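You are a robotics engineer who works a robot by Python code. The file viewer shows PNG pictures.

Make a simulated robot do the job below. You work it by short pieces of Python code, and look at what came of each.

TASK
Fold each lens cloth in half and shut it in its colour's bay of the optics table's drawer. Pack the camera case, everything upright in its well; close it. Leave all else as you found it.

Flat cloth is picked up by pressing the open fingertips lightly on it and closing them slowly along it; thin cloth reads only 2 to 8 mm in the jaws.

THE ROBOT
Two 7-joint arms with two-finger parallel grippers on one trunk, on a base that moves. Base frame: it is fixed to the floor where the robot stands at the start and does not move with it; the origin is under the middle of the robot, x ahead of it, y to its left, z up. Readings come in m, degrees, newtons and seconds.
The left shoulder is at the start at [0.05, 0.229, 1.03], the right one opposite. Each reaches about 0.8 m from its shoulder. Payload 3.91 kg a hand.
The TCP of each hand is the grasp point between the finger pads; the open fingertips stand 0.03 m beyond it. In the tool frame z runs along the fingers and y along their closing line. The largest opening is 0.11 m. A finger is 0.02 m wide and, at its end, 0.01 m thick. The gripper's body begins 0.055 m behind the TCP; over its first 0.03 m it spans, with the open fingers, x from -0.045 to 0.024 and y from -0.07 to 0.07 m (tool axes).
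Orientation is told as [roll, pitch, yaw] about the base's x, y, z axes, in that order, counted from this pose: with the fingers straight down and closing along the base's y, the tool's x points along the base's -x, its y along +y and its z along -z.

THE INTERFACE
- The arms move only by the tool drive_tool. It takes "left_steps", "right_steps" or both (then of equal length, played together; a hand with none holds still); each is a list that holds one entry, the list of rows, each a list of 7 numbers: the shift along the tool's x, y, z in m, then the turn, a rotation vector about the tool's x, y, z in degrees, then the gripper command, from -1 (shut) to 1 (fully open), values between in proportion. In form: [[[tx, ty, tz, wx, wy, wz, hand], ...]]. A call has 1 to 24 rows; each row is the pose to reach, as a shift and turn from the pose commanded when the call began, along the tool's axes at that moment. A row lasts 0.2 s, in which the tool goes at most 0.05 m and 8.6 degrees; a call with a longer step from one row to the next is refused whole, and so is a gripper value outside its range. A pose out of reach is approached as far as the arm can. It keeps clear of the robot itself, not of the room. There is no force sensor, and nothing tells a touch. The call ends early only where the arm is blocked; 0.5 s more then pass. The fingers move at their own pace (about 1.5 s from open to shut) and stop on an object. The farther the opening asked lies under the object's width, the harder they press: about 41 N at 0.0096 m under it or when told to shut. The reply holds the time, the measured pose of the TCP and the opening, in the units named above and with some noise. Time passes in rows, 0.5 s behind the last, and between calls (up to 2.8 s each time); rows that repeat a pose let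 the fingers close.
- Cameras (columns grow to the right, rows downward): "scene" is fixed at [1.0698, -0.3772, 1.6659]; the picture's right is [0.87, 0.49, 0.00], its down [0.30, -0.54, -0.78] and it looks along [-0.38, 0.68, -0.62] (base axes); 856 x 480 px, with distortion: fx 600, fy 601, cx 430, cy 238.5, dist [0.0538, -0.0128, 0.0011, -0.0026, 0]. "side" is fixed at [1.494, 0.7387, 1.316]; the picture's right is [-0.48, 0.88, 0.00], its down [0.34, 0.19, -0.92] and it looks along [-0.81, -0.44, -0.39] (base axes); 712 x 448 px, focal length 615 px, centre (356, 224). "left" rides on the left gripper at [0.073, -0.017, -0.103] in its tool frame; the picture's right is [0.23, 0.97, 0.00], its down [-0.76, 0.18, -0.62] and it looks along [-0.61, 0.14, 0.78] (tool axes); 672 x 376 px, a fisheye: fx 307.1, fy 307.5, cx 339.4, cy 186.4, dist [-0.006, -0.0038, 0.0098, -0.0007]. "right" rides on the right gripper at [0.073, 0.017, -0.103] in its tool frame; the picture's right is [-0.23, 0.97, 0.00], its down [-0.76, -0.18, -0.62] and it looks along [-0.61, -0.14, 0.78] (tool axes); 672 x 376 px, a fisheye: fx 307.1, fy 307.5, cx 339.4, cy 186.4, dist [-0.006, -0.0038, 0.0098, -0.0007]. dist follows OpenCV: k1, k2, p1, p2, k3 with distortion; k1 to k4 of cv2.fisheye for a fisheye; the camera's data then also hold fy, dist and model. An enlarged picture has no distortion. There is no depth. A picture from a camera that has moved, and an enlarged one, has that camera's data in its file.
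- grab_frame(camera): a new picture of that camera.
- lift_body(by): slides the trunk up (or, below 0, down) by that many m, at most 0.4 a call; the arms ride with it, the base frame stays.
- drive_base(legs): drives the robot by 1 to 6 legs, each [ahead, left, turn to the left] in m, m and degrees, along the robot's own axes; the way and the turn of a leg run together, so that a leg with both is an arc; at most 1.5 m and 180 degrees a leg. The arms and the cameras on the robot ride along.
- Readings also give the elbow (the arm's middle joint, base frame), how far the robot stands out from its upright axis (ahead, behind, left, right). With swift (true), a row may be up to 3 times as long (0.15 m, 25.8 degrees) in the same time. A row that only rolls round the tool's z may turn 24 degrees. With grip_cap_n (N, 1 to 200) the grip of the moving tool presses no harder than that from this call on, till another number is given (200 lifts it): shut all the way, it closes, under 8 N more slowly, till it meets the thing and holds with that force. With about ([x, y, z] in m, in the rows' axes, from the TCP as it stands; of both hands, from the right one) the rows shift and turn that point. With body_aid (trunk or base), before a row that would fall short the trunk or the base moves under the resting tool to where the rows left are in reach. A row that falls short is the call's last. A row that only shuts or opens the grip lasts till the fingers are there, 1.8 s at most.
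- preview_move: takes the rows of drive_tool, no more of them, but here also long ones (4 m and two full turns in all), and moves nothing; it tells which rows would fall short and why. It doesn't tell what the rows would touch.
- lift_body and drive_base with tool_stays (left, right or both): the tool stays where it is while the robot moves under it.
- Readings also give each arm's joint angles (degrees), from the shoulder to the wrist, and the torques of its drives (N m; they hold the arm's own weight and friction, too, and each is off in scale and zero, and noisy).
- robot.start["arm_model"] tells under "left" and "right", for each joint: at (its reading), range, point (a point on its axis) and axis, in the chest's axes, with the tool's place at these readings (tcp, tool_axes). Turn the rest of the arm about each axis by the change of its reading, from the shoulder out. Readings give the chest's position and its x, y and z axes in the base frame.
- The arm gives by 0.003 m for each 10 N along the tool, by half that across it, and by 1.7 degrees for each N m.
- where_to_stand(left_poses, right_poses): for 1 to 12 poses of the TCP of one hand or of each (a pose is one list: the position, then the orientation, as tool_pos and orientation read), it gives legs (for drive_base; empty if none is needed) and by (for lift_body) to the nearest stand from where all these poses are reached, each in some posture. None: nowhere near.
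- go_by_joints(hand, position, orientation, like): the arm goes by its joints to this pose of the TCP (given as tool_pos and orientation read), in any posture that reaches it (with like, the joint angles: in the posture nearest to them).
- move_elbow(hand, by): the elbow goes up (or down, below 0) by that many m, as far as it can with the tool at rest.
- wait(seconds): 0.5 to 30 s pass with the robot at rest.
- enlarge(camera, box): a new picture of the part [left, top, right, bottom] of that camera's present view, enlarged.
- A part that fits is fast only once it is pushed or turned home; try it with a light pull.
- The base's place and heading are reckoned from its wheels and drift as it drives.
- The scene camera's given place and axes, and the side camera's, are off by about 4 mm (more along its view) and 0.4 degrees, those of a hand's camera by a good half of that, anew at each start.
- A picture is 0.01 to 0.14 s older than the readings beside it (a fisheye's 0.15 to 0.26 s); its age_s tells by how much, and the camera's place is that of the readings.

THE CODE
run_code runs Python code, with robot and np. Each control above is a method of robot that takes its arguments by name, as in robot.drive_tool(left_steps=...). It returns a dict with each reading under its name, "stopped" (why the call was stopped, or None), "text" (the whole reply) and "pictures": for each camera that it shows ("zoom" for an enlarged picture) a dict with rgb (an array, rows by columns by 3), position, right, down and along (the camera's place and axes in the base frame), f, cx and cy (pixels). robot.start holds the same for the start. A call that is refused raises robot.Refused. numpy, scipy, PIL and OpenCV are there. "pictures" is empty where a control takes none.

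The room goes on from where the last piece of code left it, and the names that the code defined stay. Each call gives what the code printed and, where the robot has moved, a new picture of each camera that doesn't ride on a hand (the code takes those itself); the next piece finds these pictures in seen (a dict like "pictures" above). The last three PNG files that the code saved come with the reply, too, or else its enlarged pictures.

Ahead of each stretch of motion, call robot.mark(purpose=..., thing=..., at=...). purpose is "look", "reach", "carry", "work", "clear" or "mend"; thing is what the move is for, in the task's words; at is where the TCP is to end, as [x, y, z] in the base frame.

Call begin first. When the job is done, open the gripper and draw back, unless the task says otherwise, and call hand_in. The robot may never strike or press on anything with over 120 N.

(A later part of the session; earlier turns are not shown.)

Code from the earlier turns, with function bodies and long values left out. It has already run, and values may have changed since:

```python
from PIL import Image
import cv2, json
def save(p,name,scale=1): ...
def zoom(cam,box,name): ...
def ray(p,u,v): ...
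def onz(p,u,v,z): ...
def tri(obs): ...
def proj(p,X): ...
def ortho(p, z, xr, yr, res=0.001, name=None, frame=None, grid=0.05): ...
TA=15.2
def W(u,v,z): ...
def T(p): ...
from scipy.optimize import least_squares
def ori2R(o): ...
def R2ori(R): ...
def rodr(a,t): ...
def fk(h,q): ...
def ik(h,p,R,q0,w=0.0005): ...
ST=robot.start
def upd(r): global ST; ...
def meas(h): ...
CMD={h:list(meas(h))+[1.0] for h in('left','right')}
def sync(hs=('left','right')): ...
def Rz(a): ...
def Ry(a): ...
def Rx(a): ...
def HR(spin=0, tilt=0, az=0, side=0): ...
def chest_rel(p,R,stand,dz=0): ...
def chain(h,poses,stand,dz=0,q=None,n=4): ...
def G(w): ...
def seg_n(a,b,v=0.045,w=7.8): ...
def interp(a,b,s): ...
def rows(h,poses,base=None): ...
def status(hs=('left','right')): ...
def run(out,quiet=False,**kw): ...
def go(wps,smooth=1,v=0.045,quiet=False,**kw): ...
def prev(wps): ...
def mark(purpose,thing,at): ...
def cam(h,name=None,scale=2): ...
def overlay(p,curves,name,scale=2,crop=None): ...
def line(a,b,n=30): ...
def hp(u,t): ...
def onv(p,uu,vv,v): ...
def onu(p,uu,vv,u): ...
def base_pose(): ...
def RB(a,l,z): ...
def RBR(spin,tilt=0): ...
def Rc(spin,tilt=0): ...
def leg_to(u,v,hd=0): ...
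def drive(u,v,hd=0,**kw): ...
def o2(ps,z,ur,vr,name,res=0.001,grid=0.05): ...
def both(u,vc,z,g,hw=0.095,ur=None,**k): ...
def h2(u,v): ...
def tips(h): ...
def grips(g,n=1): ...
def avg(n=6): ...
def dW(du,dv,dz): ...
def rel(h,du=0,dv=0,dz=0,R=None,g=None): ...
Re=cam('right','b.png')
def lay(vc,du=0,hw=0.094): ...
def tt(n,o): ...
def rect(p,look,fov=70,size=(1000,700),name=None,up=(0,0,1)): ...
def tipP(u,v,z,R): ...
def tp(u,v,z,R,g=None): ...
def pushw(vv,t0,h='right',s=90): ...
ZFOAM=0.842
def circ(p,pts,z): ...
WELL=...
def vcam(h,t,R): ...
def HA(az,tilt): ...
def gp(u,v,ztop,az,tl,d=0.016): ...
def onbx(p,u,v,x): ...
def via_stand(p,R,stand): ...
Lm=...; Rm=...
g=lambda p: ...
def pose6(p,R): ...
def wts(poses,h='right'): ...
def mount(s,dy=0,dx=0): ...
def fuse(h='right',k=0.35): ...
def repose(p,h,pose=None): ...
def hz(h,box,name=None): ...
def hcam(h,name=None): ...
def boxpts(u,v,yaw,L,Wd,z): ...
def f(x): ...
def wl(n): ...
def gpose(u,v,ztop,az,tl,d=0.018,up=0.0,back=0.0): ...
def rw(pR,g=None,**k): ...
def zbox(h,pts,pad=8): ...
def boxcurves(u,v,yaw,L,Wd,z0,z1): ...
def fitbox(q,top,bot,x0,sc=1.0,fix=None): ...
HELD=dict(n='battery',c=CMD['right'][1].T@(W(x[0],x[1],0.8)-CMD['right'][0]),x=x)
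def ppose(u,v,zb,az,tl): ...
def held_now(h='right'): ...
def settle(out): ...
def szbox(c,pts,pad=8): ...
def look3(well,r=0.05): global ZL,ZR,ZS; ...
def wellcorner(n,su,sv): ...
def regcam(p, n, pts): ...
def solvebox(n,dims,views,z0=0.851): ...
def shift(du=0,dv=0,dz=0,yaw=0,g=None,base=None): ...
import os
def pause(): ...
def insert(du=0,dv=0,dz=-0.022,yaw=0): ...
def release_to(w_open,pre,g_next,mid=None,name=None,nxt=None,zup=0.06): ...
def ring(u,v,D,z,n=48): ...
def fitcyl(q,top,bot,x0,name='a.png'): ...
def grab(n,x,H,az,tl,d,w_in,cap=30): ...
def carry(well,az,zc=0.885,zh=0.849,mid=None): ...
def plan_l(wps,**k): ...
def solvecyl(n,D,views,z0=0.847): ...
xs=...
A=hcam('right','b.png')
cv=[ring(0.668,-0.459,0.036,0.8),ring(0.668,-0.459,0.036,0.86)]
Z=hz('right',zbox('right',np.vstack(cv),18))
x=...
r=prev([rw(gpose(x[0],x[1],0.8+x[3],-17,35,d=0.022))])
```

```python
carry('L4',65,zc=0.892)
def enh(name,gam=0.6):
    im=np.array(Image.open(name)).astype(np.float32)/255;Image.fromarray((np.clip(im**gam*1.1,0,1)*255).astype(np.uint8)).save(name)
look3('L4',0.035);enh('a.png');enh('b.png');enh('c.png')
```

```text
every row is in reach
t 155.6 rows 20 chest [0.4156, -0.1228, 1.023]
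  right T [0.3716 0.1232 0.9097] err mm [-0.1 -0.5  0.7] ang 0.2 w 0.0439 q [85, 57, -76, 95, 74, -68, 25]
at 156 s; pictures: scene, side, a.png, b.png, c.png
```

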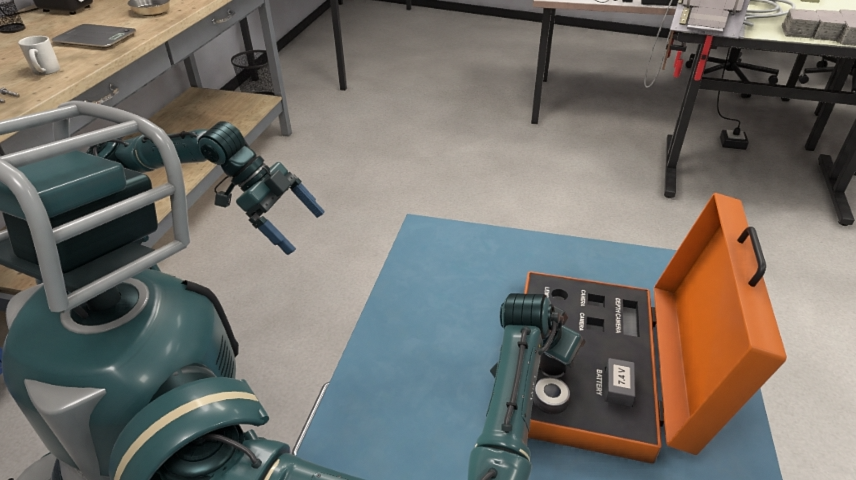

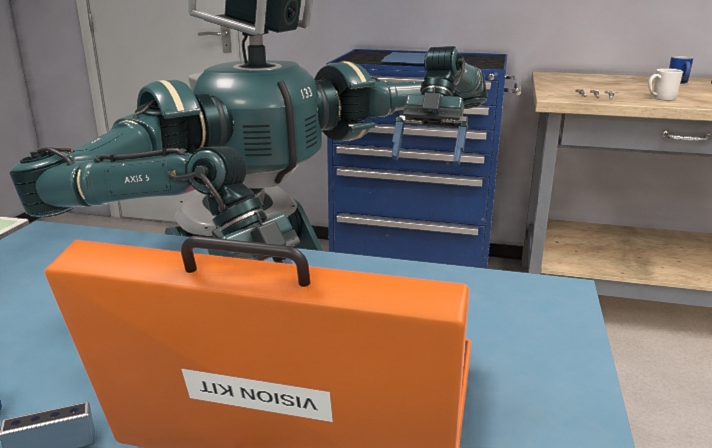

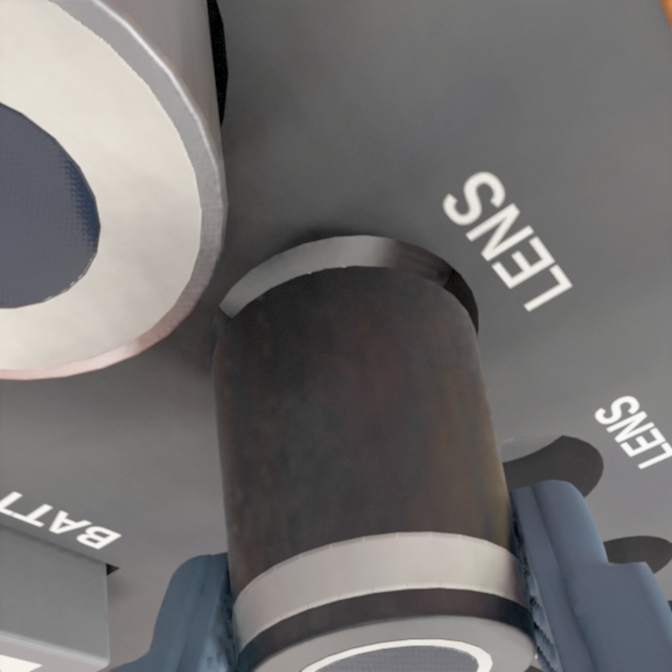

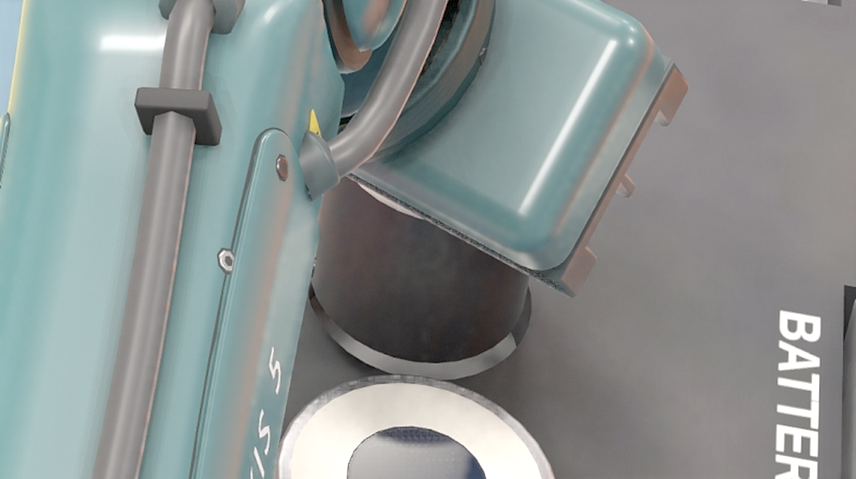

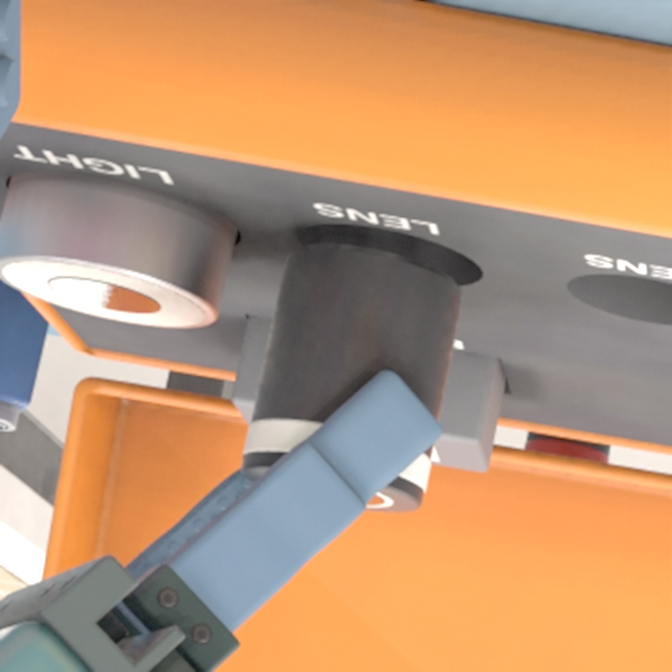

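```python
xs=solvecyl('L4',0.0442,[(ZR,[(220,305),(270,258),(350,236),(430,252),(478,315)],[(214,352),(235,316),(290,279),(355,266),(420,277),(470,318)]),
 (ZS,[(310,295),(350,355),(425,379),(495,365),(531,305)],[(312,280),(350,338),(430,363),(490,349),(526,305)]),
 (ZL,[(299,234),(340,225),(400,232),(450,247),(482,273)],[(290,255),(330,243),(400,254),(440,270),(462,290)])])
def insert(du=0,dv=0,dz=-0.022,yaw=0):
    tq=np.array(ST['right_joint torques']);z0=meas('right')[0][2];big=np.hypot(du,dv)>0.0012 or abs(yaw)>0.5
    go([dict(right=shift(du,dv,-0.002,yaw),n=2 if big else 1),dict(right=shift(du,dv,dz,yaw),v=0.007)],smooth=0)
    print('dtq',np.array(ST['right_joint torques'])-tq,'sank %.4f'%(z0-meas('right')[0][2]))
if np.abs(xs[:2]).max()<0.0045:
    insert(-xs[0],-xs[1],0.8215-xs[2]);print(held_now(),held_now()[:2]-WELL['L4'][:2])
    pause();look3('L4',0.035);os.remove('b.png');enh('a.png')
```

```text
well shift [-6.4 -5.8] [ 0.1  0.1 -0.1 -0.1  0.2]
  well shift [-0.  0.] [-0.4  0.5 -0.2 -0.1  0. ]
  well shift [ 5.4 -6.7] [ 0.5 -0.6  0.   0.5 -0.1]
offset mm [-0.7 -2.3] z 0.8479 res [-0.4  0.2  0.5  0.6  0.4 -0.6 -0.2 -0.3  0.3  0.3 -0.7 -0.8 -0.8 -0.7 -0.2  0.5  0.1] held [0.3757 0.132  0.8492]
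t 157.6 rows 6 chest [0.4154, -0.123, 1.0231]
  right T [0.3717 0.1248 0.884 ] err mm [-0.6 -0.9  1.1] ang 0.1 w 0.0439 q [82, 56, -76, 95, 72, -65, 26]
dtq [-2.35 -0.11 -1.39  0.45  0.15 -0.14  0.1 ] sank 0.0257
[0.3764 0.1343 0.8229] [-0.0078 -0.0078]
at 158 s; pictures: scene, side, c.png, a.png
```

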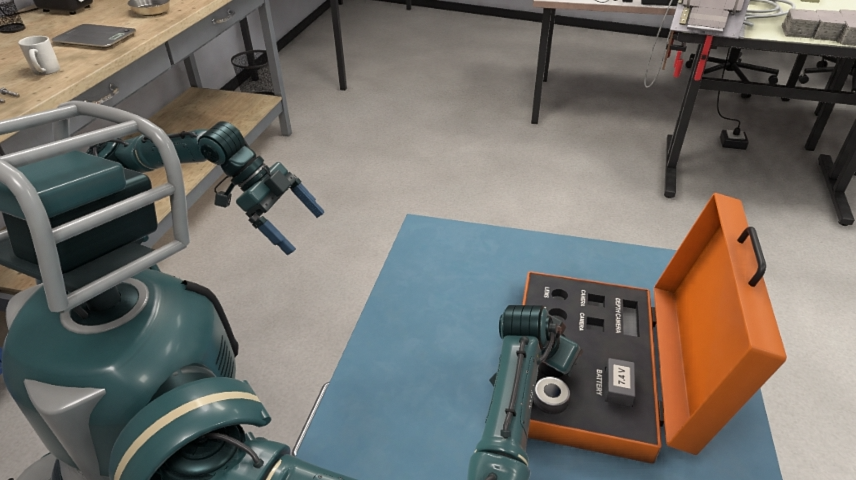

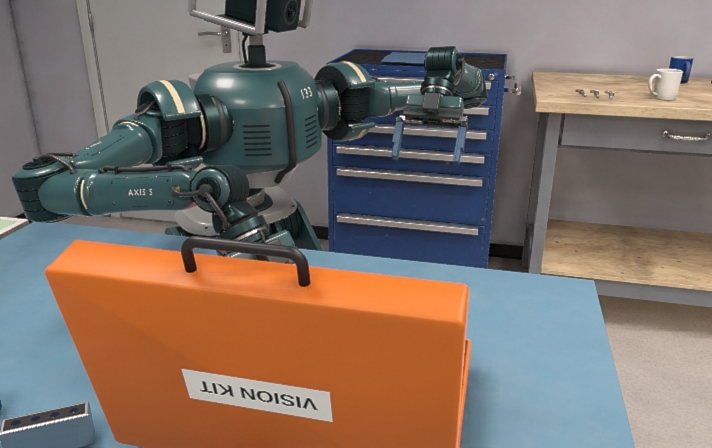

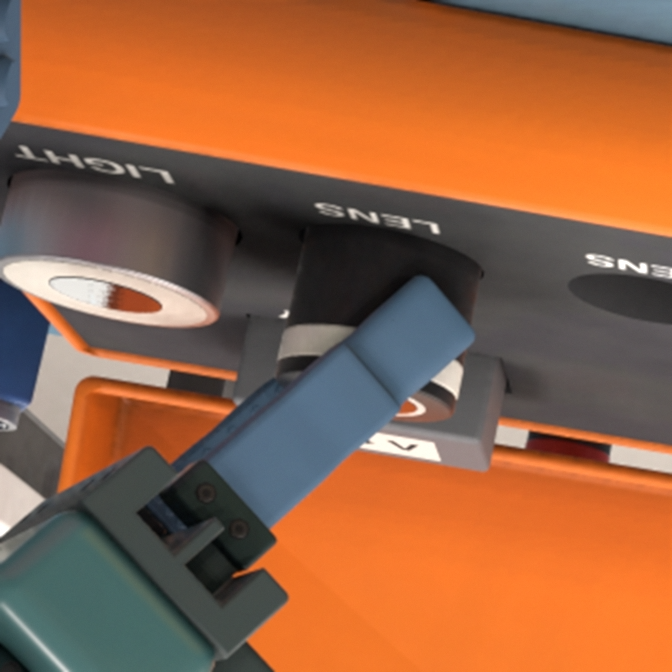

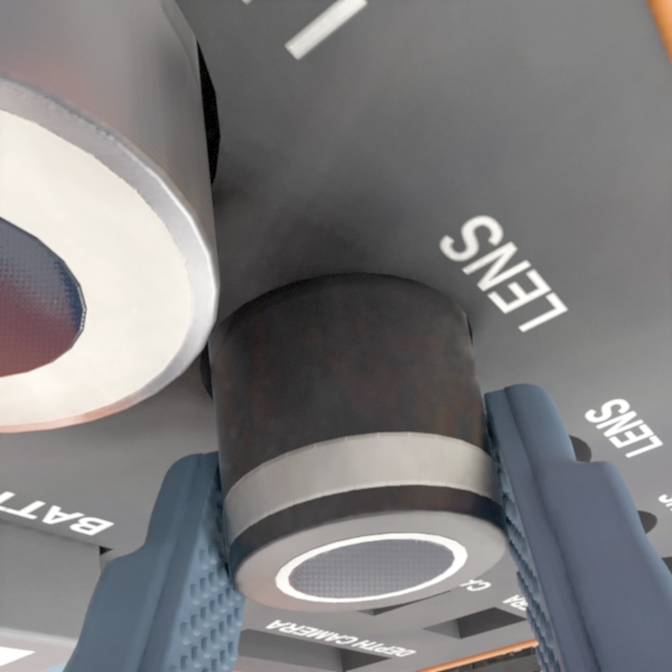

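```python
qq=rect(Rm,W(0.24,-0.532,0.825),16,size=(600,600),name='a.png')
x=tt('yellow top',[(Rm,77,173),(Re,45,116),(Lm,182,265)])
st=(*T(base_pose()[0])[:2],base_pose()[1]-TA);dzc=ST['chest position'][2]-1.0286
qc=np.array(ST['right_joint angles'])
for tl_ in(10,22,32):
  for az in(-60,-30,0,30,60,90,120):
    p,R=gpose(0.24,-0.53,0.85,az,tl_);a,B_=chest_rel(p,R,st,dzc)
    q,e=ik('right',a,B_,np.array([90,120,-80,100,85,-90,10-az]));q,e=ik('right',a,B_,q);print(tl_,az,q.round(0),'%.4f'%e,fk('right',q)[2][3].round(2))
```

```text
yellow top [ 0.2256 -0.53    0.8477] [0.0051, 0.0051, 0.0057]
10 -60 [ 107.  145.  -84.  115.   74. -113.   75.] 0.0310 [-0.18 -0.42 -0.07]
10 -30 [ 110.  145.  -83.  113.   75. -113.   43.] 0.0409 [-0.18 -0.42 -0.08]
10 0 [ 112.  145.  -81.  109.   78. -113.   11.] 0.0454 [-0.18 -0.42 -0.09]
10 30 [ 112.  145.  -81.  105.   82. -113.  -22.] 0.0432 [-0.18 -0.42 -0.09]
10 60 [ 110.  145.  -81.  102.   86. -113.  -53.] 0.0353 [-0.18 -0.42 -0.08]
10 90 [ 107.  145.  -82.  100.   90. -113.  -83.] 0.0240 [-0.18 -0.42 -0.07]
10 120 [ 104.  145.  -83.  101.   91. -113. -112.] 0.0123 [-0.19 -0.42 -0.06]
22 -60 [ 107.  145.  -87.  124.   63. -113.   82.] 0.0391 [-0.18 -0.42 -0.07]
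22 -30 [ 114.  145.  -84.  120.   65. -113.   46.] 0.0625 [-0.17 -0.42 -0.1 ]
22 0 [ 119.  145.  -79.  111.   72. -113.    8.] 0.0721 [-0.16 -0.42 -0.12]
22 30 [ 120.  145.  -77.  101.   82. -113.  -27.] 0.0659 [-0.16 -0.42 -0.12]
22 60 [ 115.  145.  -79.   94.   91. -113.  -59.] 0.0480 [-0.17 -0.42 -0.1 ]
22 90 [ 108.  145.  -82.   91.   99. -113.  -89.] 0.0236 [-0.18 -0.42 -0.07]
22 120 [  64.  145.  -94.   93.  129.  -85. -130.] 0.0000 [-0.17 -0.42  0.1 ]
32 -60 [ 53. 145. -90. 133.  63. -71. 115.] 0.0402 [-0.14 -0.42  0.14]
32 -30 [ 116.  145.  -86.  126.   57. -113.   50.] 0.0798 [-0.17 -0.42 -0.11]
32 0 [ 127.  145.  -77.  111.   67. -113.    4.] 0.0931 [-0.15 -0.42 -0.14]
32 30 [ 127.  145.  -74.   97.   81. -113.  -33.] 0.0821 [-0.15 -0.42 -0.14]
32 60 [ 118.  145.  -78.   87.   96. -113.  -65.] 0.0563 [-0.17 -0.42 -0.11]
32 90 [  49.  145. -107.   89.  162.  -72. -128.] 0.0021 [-0.14 -0.42  0.16]
32 120 [  96.  142.  -89.   84.  112. -112. -121.] 0.0000 [-0.18 -0.44 -0.02]
at 158 s; pictures: a.png
```

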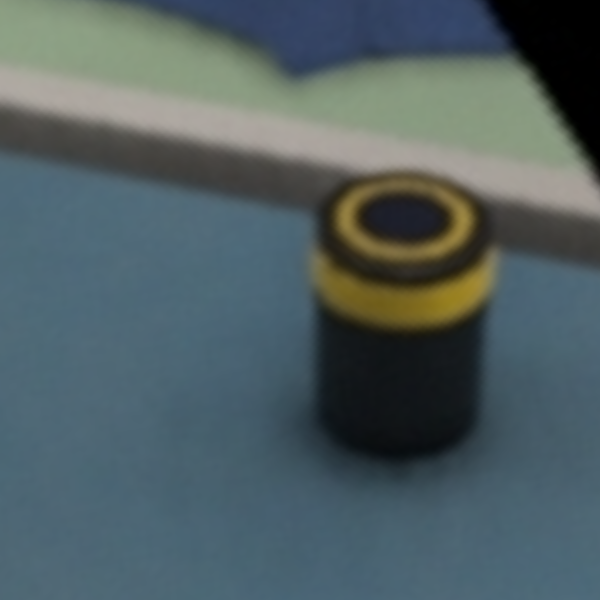

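```python
print(T(onz(Rm,*h2(77,173),0.848)))
for tl_ in(25,32):
  for az in(130,145,160,-110,-135):
    p,R=gpose(0.218,-0.535,0.848,az,tl_);a,B_=chest_rel(p,R,st,dzc)
    q,e=ik('right',a,B_,np.array([90,130,-85,95,100,-105,np.clip(-az,-160,160)]));q,e=ik('right',a,B_,q);print(tl_,az,q.round(0),'%.4f'%e,fk('right',q)[2][3].round(2))
for az,tl_ in[(135,30),(150,25)]:
    prev([rw(gpose(0.376,0.10,0.94,65,30)),rw(gpose(0.35,-0.25,0.93,100,tl_)),rw(gpose(0.218,-0.535,0.848,az,tl_,back=0.055)),rw(gpose(0.218,-0.535,0.848,az,tl_)),rw(gpose(0.218,-0.535,0.848,az,tl_,up=0.04)),rw(gpose(0.23,-0.5,0.848,az,tl_,up=0.09)),rw(gpose(0.33,-0.1,0.94,90,tl_)),rw(gpose(*wl('L2'),0.94,60,tl_)),rw(gpose(*wl('L2'),0.87,60,tl_))])
```

```text
[ 0.2213 -0.5332  0.848 ]
25 130 [  62.  145.  -96.   93.  130.  -87. -142.] 0.0000 [-0.16 -0.42  0.11]
25 145 [  89.  143.  -89.   93.  106. -111. -142.] 0.0000 [-0.19 -0.43  0.  ]
25 160 [  86.  142.  -89.   95.  103. -111. -154.] 0.0000 [-0.18 -0.44  0.01]
25 -110 [  93.  145.  -89.  122.   71. -113.  133.] 0.0071 [-0.19 -0.42 -0.01]
25 -135 [  82.  143.  -88.  114.   85. -107.  156.] 0.0000 [-0.18 -0.43  0.03]
32 130 [  91.  143.  -91.   86.  112. -112. -131.] 0.0000 [-0.19 -0.43 -0.01]
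32 145 [  87.  140.  -92.   87.  111. -113. -144.] 0.0000 [-0.17 -0.44  0.01]
32 160 [  82.  137.  -92.   90.  109. -112. -156.] 0.0000 [-0.16 -0.45  0.03]
32 -110 [  82.  144.  -90.  124.   72. -107.  139.] 0.0000 [-0.19 -0.43  0.03]
32 -135 [  79.  138.  -90.  113.   84. -110.  159.] 0.0000 [-0.16 -0.45  0.04]
every row is in reach
every row is in reach
at 158 s; pictures: scene, side
```

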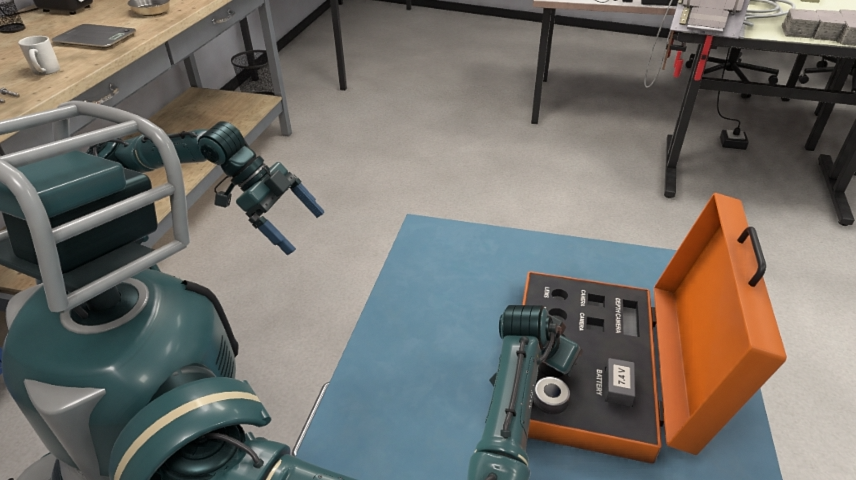

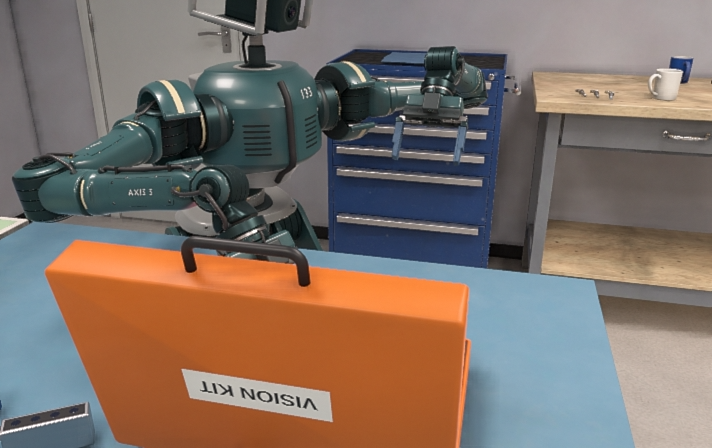

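```python
OFF=np.array([-0.008,-0.0085])
def release_to(w_open,pre,g_next,nxt=None,mid=None):
    p,R=CMD['right'][:2]
    up=(p-0.028*R[:,2]+dW(0,0,0.016),R)
    w1=[dict(right=(None,None,G(w_open))),rw(up,G(w_open),v=0.022)]
    m=interp([*up,0],[*pre,0],0.15);m2=interp([*up,0],[*pre,0],0.85)
    zt=max(up[0][2],pre[0][2])+0.02
    w2=[rw((np.r_[m[0][:2],zt],m[1]),G(w_open))]
    if mid is not None: w2.append(rw((W(*mid,zt),interp([*up,0],[*pre,0],0.5)[1]),G(g_next)))
    w2+=[rw((np.r_[m2[0][:2],zt-0.005],m2[1]),G(g_next)),rw(pre,G(g_next),v=0.035)]
    r=prev(w1+w2)
    if 'every row is in reach' not in r['text']: raise RuntimeError('reach')
    mark('clear',HELD['n'],up[0])
    go(w1,smooth=0,quiet=True)
    mark('reach',nxt,pre[0]+0.04*pre[1][:,2])
    go(w2);pause()
def lookcyl(u,v,D,H):
    global Z,A
    A=hcam('right','b.png');cv=[ring(u,v,D,0.8),ring(u,v,D,0.8+H)]
    Z=hz('right',zbox('right',np.vstack(cv),18));overlay(Z,cv,'a.png',scale=1);enh('a.png',0.7)
release_to(0.058,gpose(0.22,-0.535,0.85,145,28,d=0.018,back=0.05),0.065,nxt='yellow-ringed lens',mid=(0.36,-0.24))
lookcyl(0.22,-0.535,0.033,0.048)
```

```text
every row is in reach
t 163.8 rows 19 chest [0.4184, -0.121, 1.02]
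  right T [ 0.2448 -0.553   0.9028] err mm [-2.1  0.8  0.2] ang 0.4 w 0.0646 q [68, 140, -86, 84, 122, -106, -150]
at 164 s; pictures: scene, side, b.png, a.png
```

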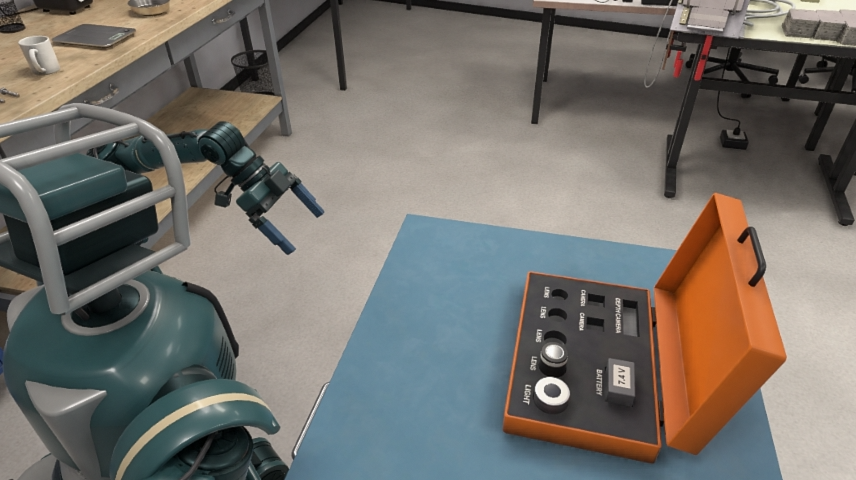

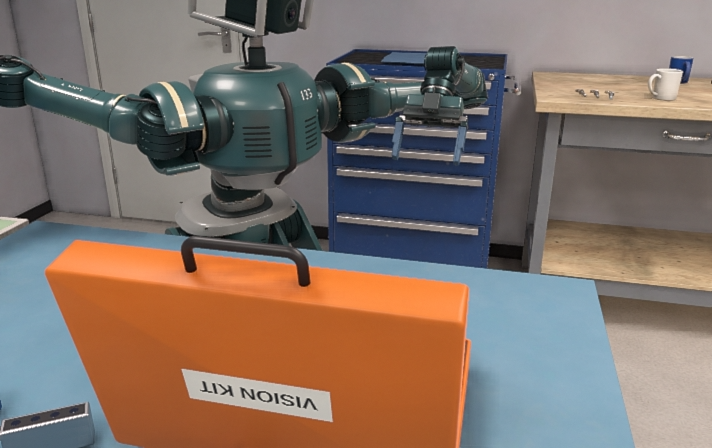

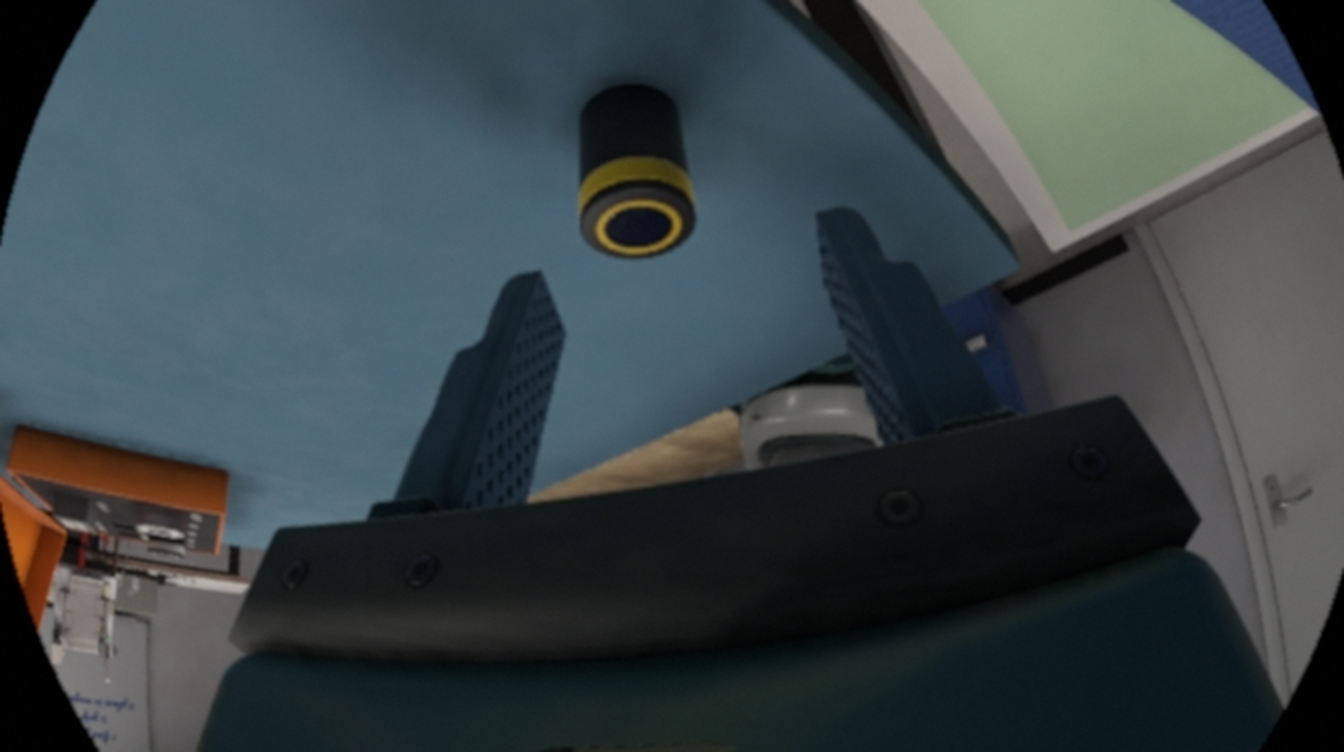

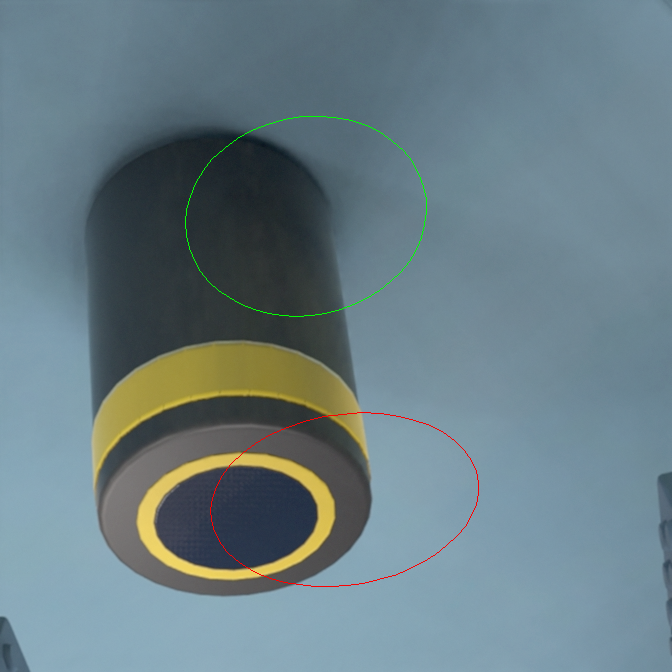

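```python
x=fitcyl(Z,[(98,517),(228,596),(372,497),(245,423),(320,570)],[(85,232),(130,163),(212,133),(290,157),(330,210)],[0.226,-0.525,0.034,0.048],'d.png');os.remove('d.png')
r=prev([rw(gpose(x[0],x[1],0.8+x[3],145,28,d=0.018))])
if 0.028<x[2]<0.04 and 'every' in r['text']:
    grab('yellow-ringed lens',x,x[3],145,28,0.018,0.055)
    w=ST['right_grip_width'];well=min(['L1','L2','L3'],key=lambda n:abs(WELL[n][2]-0.003-w));print(w,well)
    carry(well,62,zc=0.90,mid=(0.33,-0.15))
    look3(well,0.028);enh('a.png');enh('b.png');enh('c.png')
```

```text
cyl [ 0.2287 -0.5248  0.0335  0.0468] res [ 0.2  0.1  0.1 -0.2 -0.4  0.2 -0.4  0.2  0.1  0.2]
every row is in reach
t 166.5 rows 5 chest [0.4185, -0.1211, 1.02]
  right T [ 0.2343 -0.5305  0.8556] err mm [-2.  -0.3  0.3] ang 0.3 w 0.0329 q [71, 141, -92, 91, 120, -99, -146]
0.0329 L2
every row is in reach
t 172.4 rows 25 chest [0.417, -0.1224, 1.0235]
  right T [0.3713 0.255  0.9054] err mm [0.2 1.5 1.1] ang 0.2 w 0.033 q [76, 20, -46, 57, 49, -86, 13]
at 173 s; pictures: scene, side, a.png, b.png, c.png
```

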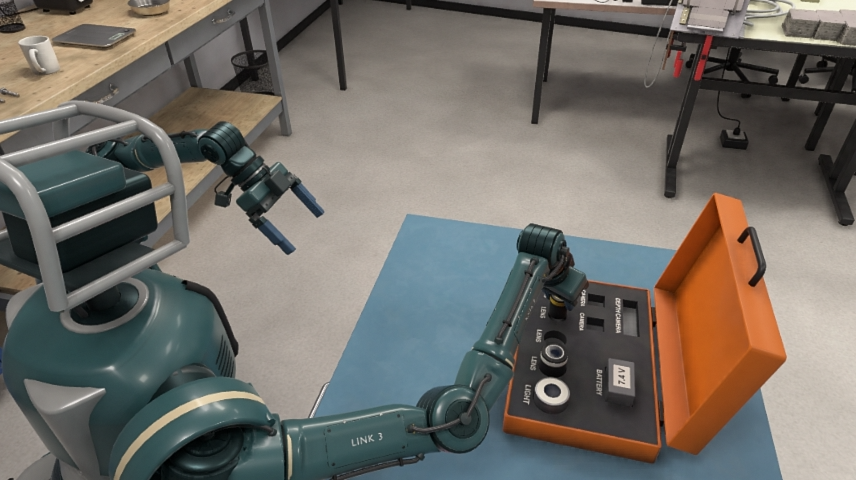

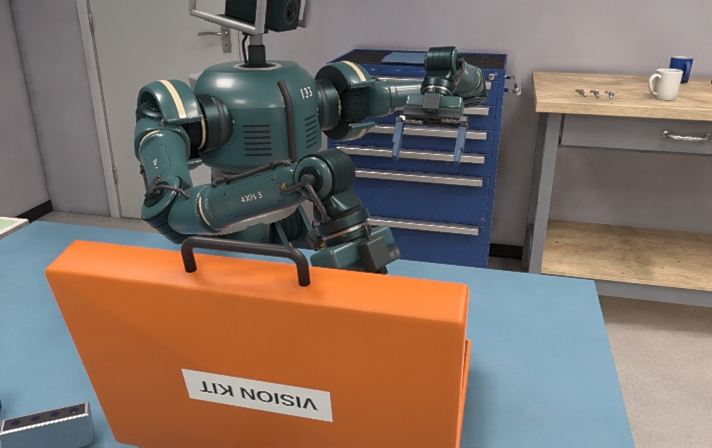

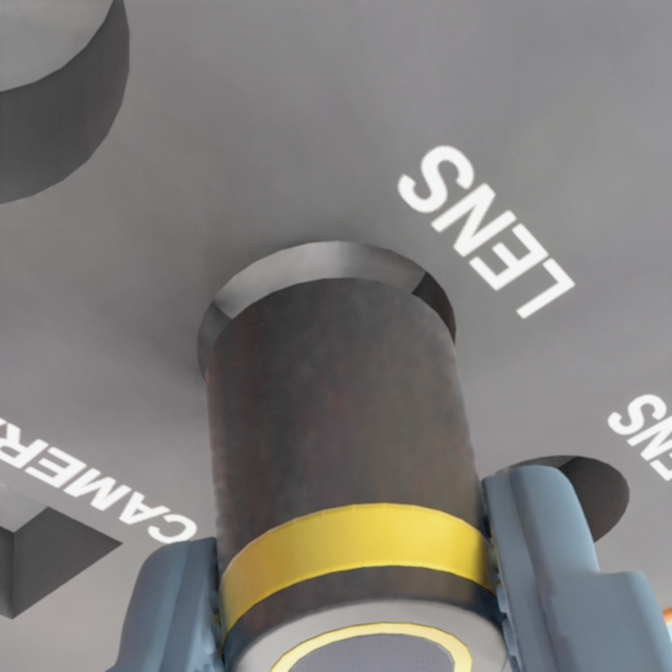

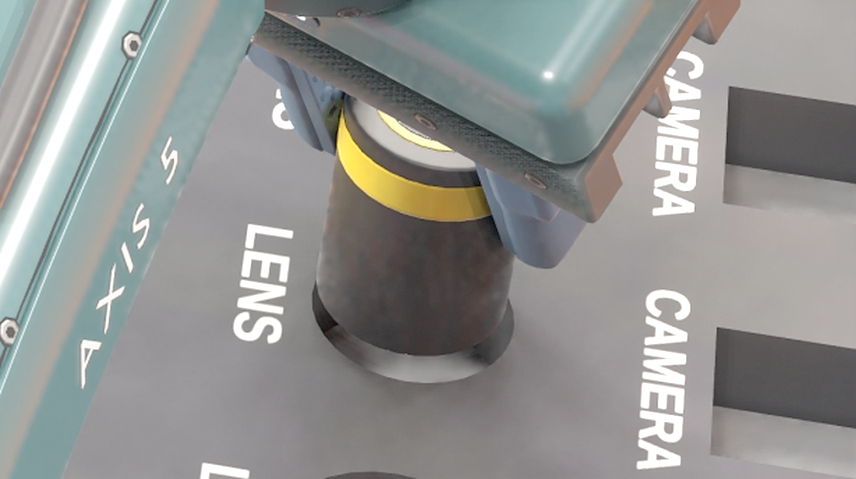

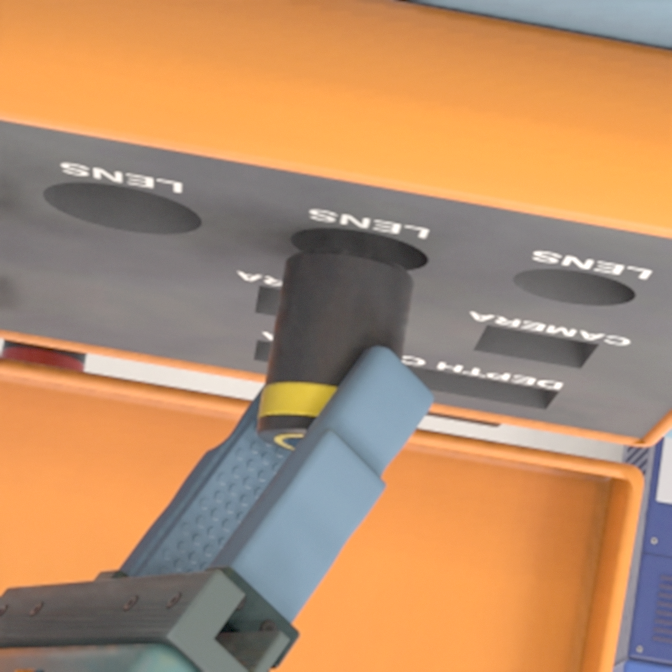

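```python
xs=solvecyl('L2',0.0332,[(ZR,[(196,352),(235,274),(335,240),(410,260),(456,325)],[(207,368),(235,316),(290,285),(345,278),(410,292),(450,332)]),
 (ZS,[(311,300),(345,358),(422,383),(485,368),(514,320)],[(317,280),(350,335),(420,355),(480,341),(508,300)]),
 (ZL,[(292,238),(325,228),(370,233),(410,244),(428,260)],[(286,262),(315,252),(360,257),(395,267),(413,283)])])
if np.abs(xs[:2]).max()<0.0045:
    insert(-xs[0],-xs[1],0.822-xs[2]);print(held_now(),held_now()[:2]-WELL['L2'][:2],ST['right_elbow'])
    ZS=zoom('scene',[520,280,600,340],'b.png')
```

```text
well shift [-5.9 -6.3] [ 0.4  0.1 -0.  -0.1  0.5]
  well shift [-0.2  0. ] [ 0.   0.2 -0.1 -0.1  0.3]
  well shift [ 8.2 -4.3] [ 0.2  0.3 -0.4  0.3  0.2]
offset mm [-1.1 -1.6] z 0.8487 res [-0.3  0.   0.2  0.3 -0.3 -0.9 -0.  -0.3  0.2  0.  -1.  -0.6 -0.3  0.   0.  -0.2  0.3] held [0.3756 0.2622 0.8494]
t 174.4 rows 6 chest [0.4167, -0.1228, 1.0236]
  right T [0.3729 0.2546 0.8812] err mm [ 0.6 -0.9  3.2] ang 0.4 w 0.033 q [73, 20, -47, 58, 48, -83, 13]
dtq [-4.52  0.21 -1.41 -0.89  0.07 -0.49  0.05] sank 0.0243
[0.3767 0.2637 0.8227] [-0.0068 -0.0065] [0.8491, 0.0543, 0.9497]
at 174 s; pictures: scene, side, b.png
```

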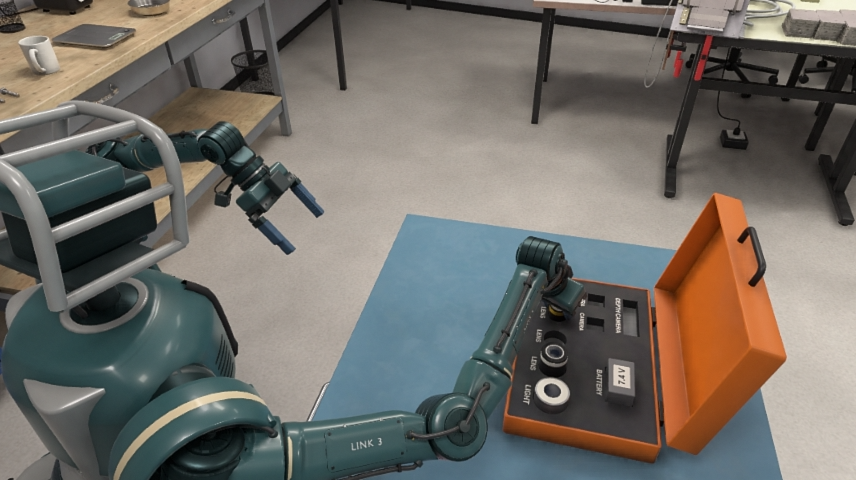

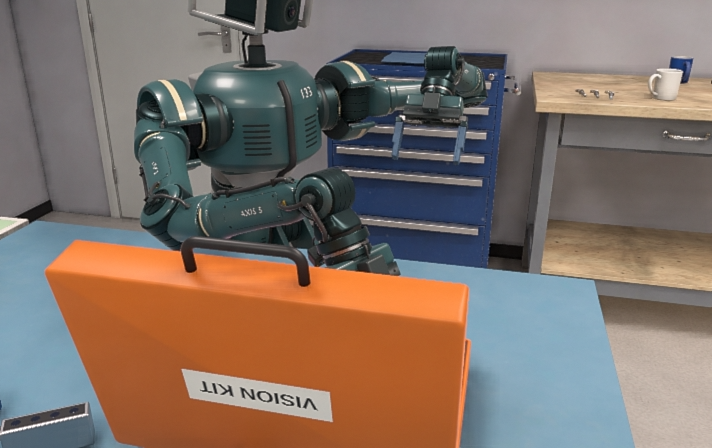

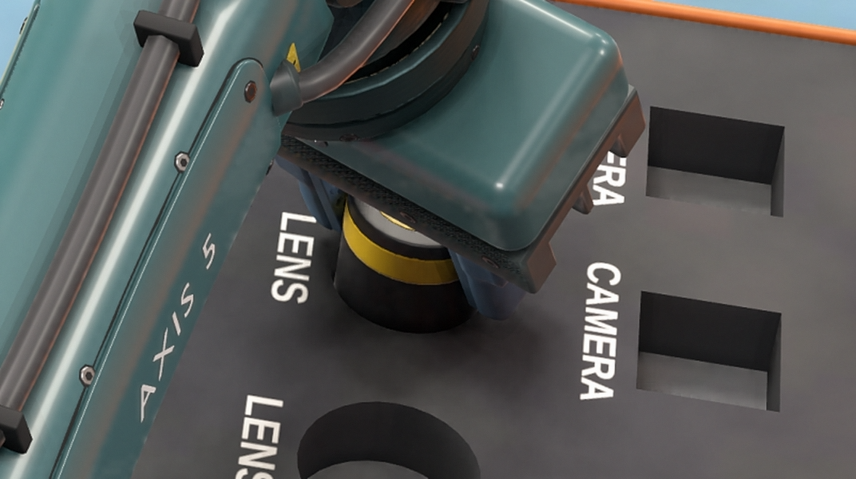

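```python
OFF=np.array([-0.0072,-0.0072])
release_to(0.048,gpose(0.683,-0.122,0.855,9,35,d=0.02,back=0.055),0.062,nxt='green-ringed lens',mid=(0.47,0.02))
lookcyl(0.683,-0.122,0.038,0.053);print(ST['right_elbow'])
```

```text
every row is in reach
t 179.0 rows 13 chest [0.4187, -0.1213, 1.018]
  right T [ 0.6438 -0.1308  0.9046] err mm [ 2.1 -2.3 -0. ] ang 0.2 w 0.0617 q [66, 58, -32, 54, 41, -79, 24]
[0.949, -0.1226, 0.9633]
at 179 s; pictures: scene, side, b.png, a.png
```

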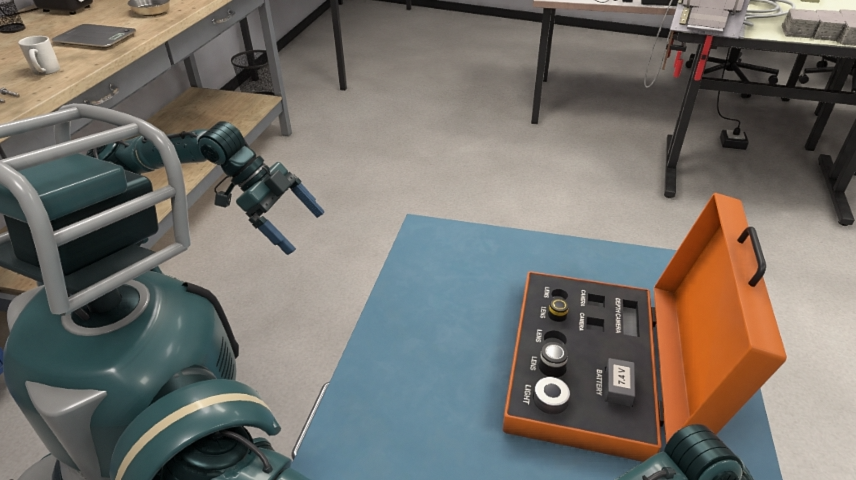

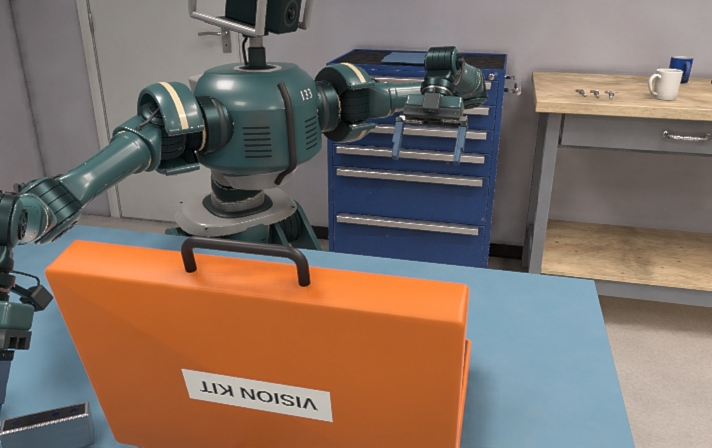

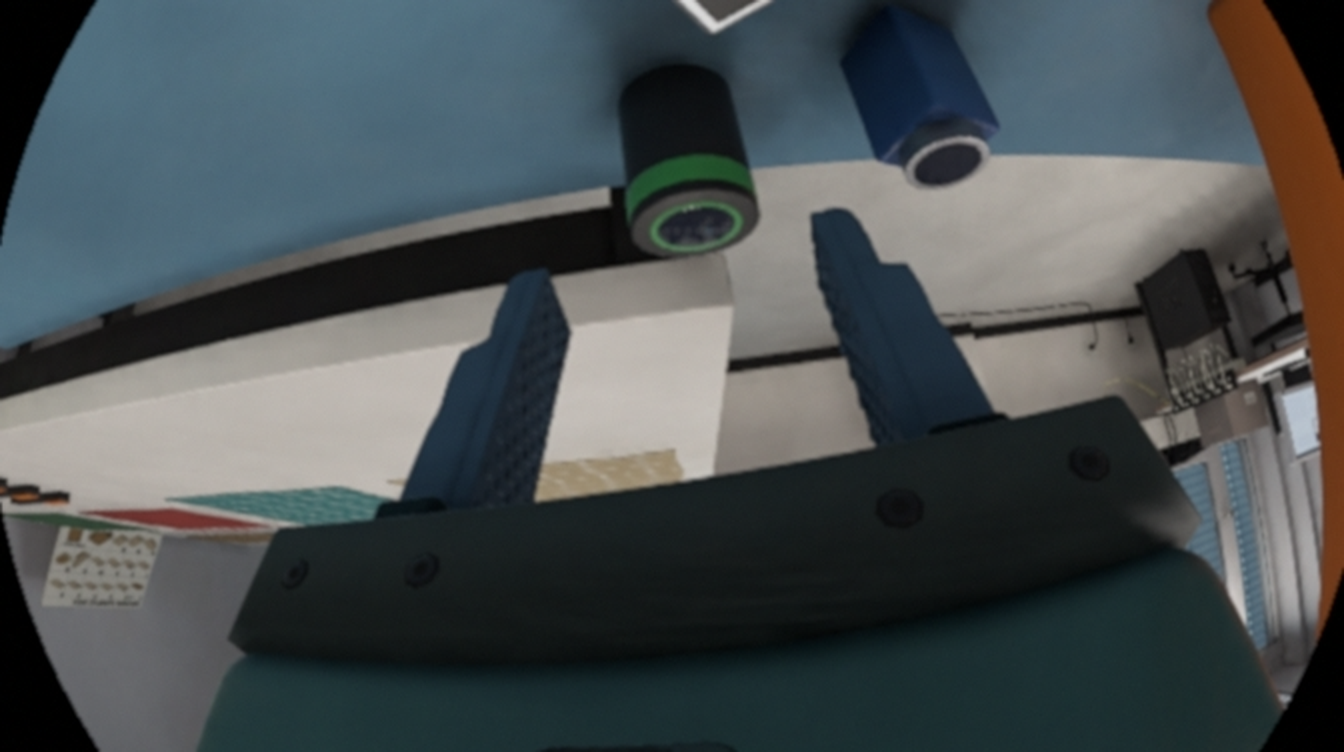

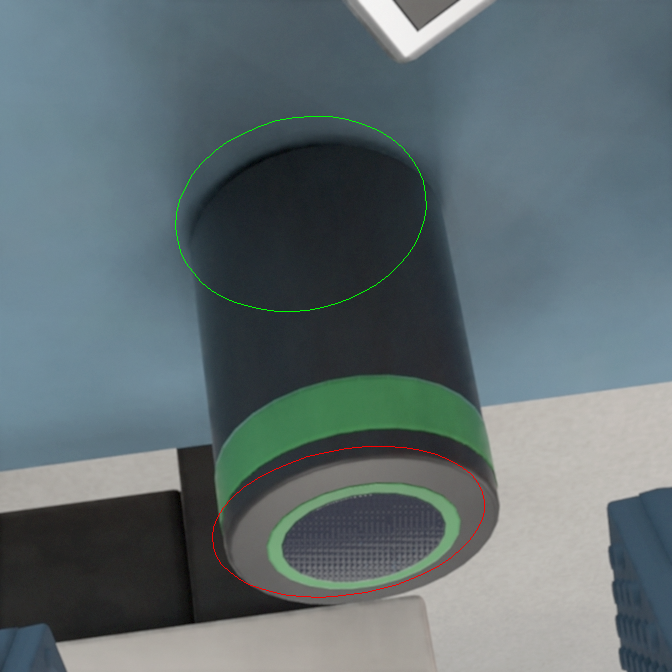

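```python
x=fitcyl(Z,[(226,548),(345,605),(499,510),(385,457),(440,582)],[(191,245),(240,175),(325,145),(400,162),(437,205)],[0.688,-0.119,0.038,0.052],None)
Zb1=hz('right',[410,0,510,100]); Ab1=A
r=prev([rw(gpose(x[0],x[1],0.8+x[3],9,35,d=0.02))])
if 0.03<x[2]<0.042 and 'every' in r['text']:
    grab('green-ringed lens',x,x[3],9,35,0.02,0.056)
    w=ST['right_grip_width'];well=min(['L1','L3'],key=lambda n:abs(WELL[n][2]-0.003-w));print(w,well)
    carry(well,62,zc=0.90,mid=(0.47,-0.01))
    look3(well,0.03);enh('a.png');enh('b.png');enh('c.png');print(ST['right_elbow'])
```

```text
cyl [ 0.6885 -0.1199  0.0393  0.0516] res [ 0.  -0.2  0.   0.1  0.3  0.1 -0.1  0.2 -0.  -0.2]
every row is in reach
t 182.1 rows 5 chest [0.4188, -0.1213, 1.018]
  right T [ 0.6777 -0.1218  0.8556] err mm [-0.7 -0.4 -0.6] ang 0.3 w 0.0378 q [71, 50, -33, 34, 38, -67, 16]
0.0378 L3
every row is in reach
t 185.7 rows 16 chest [0.4189, -0.1212, 1.0179]
  right T [0.3709 0.1923 0.904 ] err mm [-0.9  0.2 -1.2] ang 0.2 w 0.0378 q [66, 34, -42, 82, 50, -85, 18]
[0.8974, -0.0084, 0.9228]
at 186 s; pictures: scene, side, a.png, b.png, c.png
```

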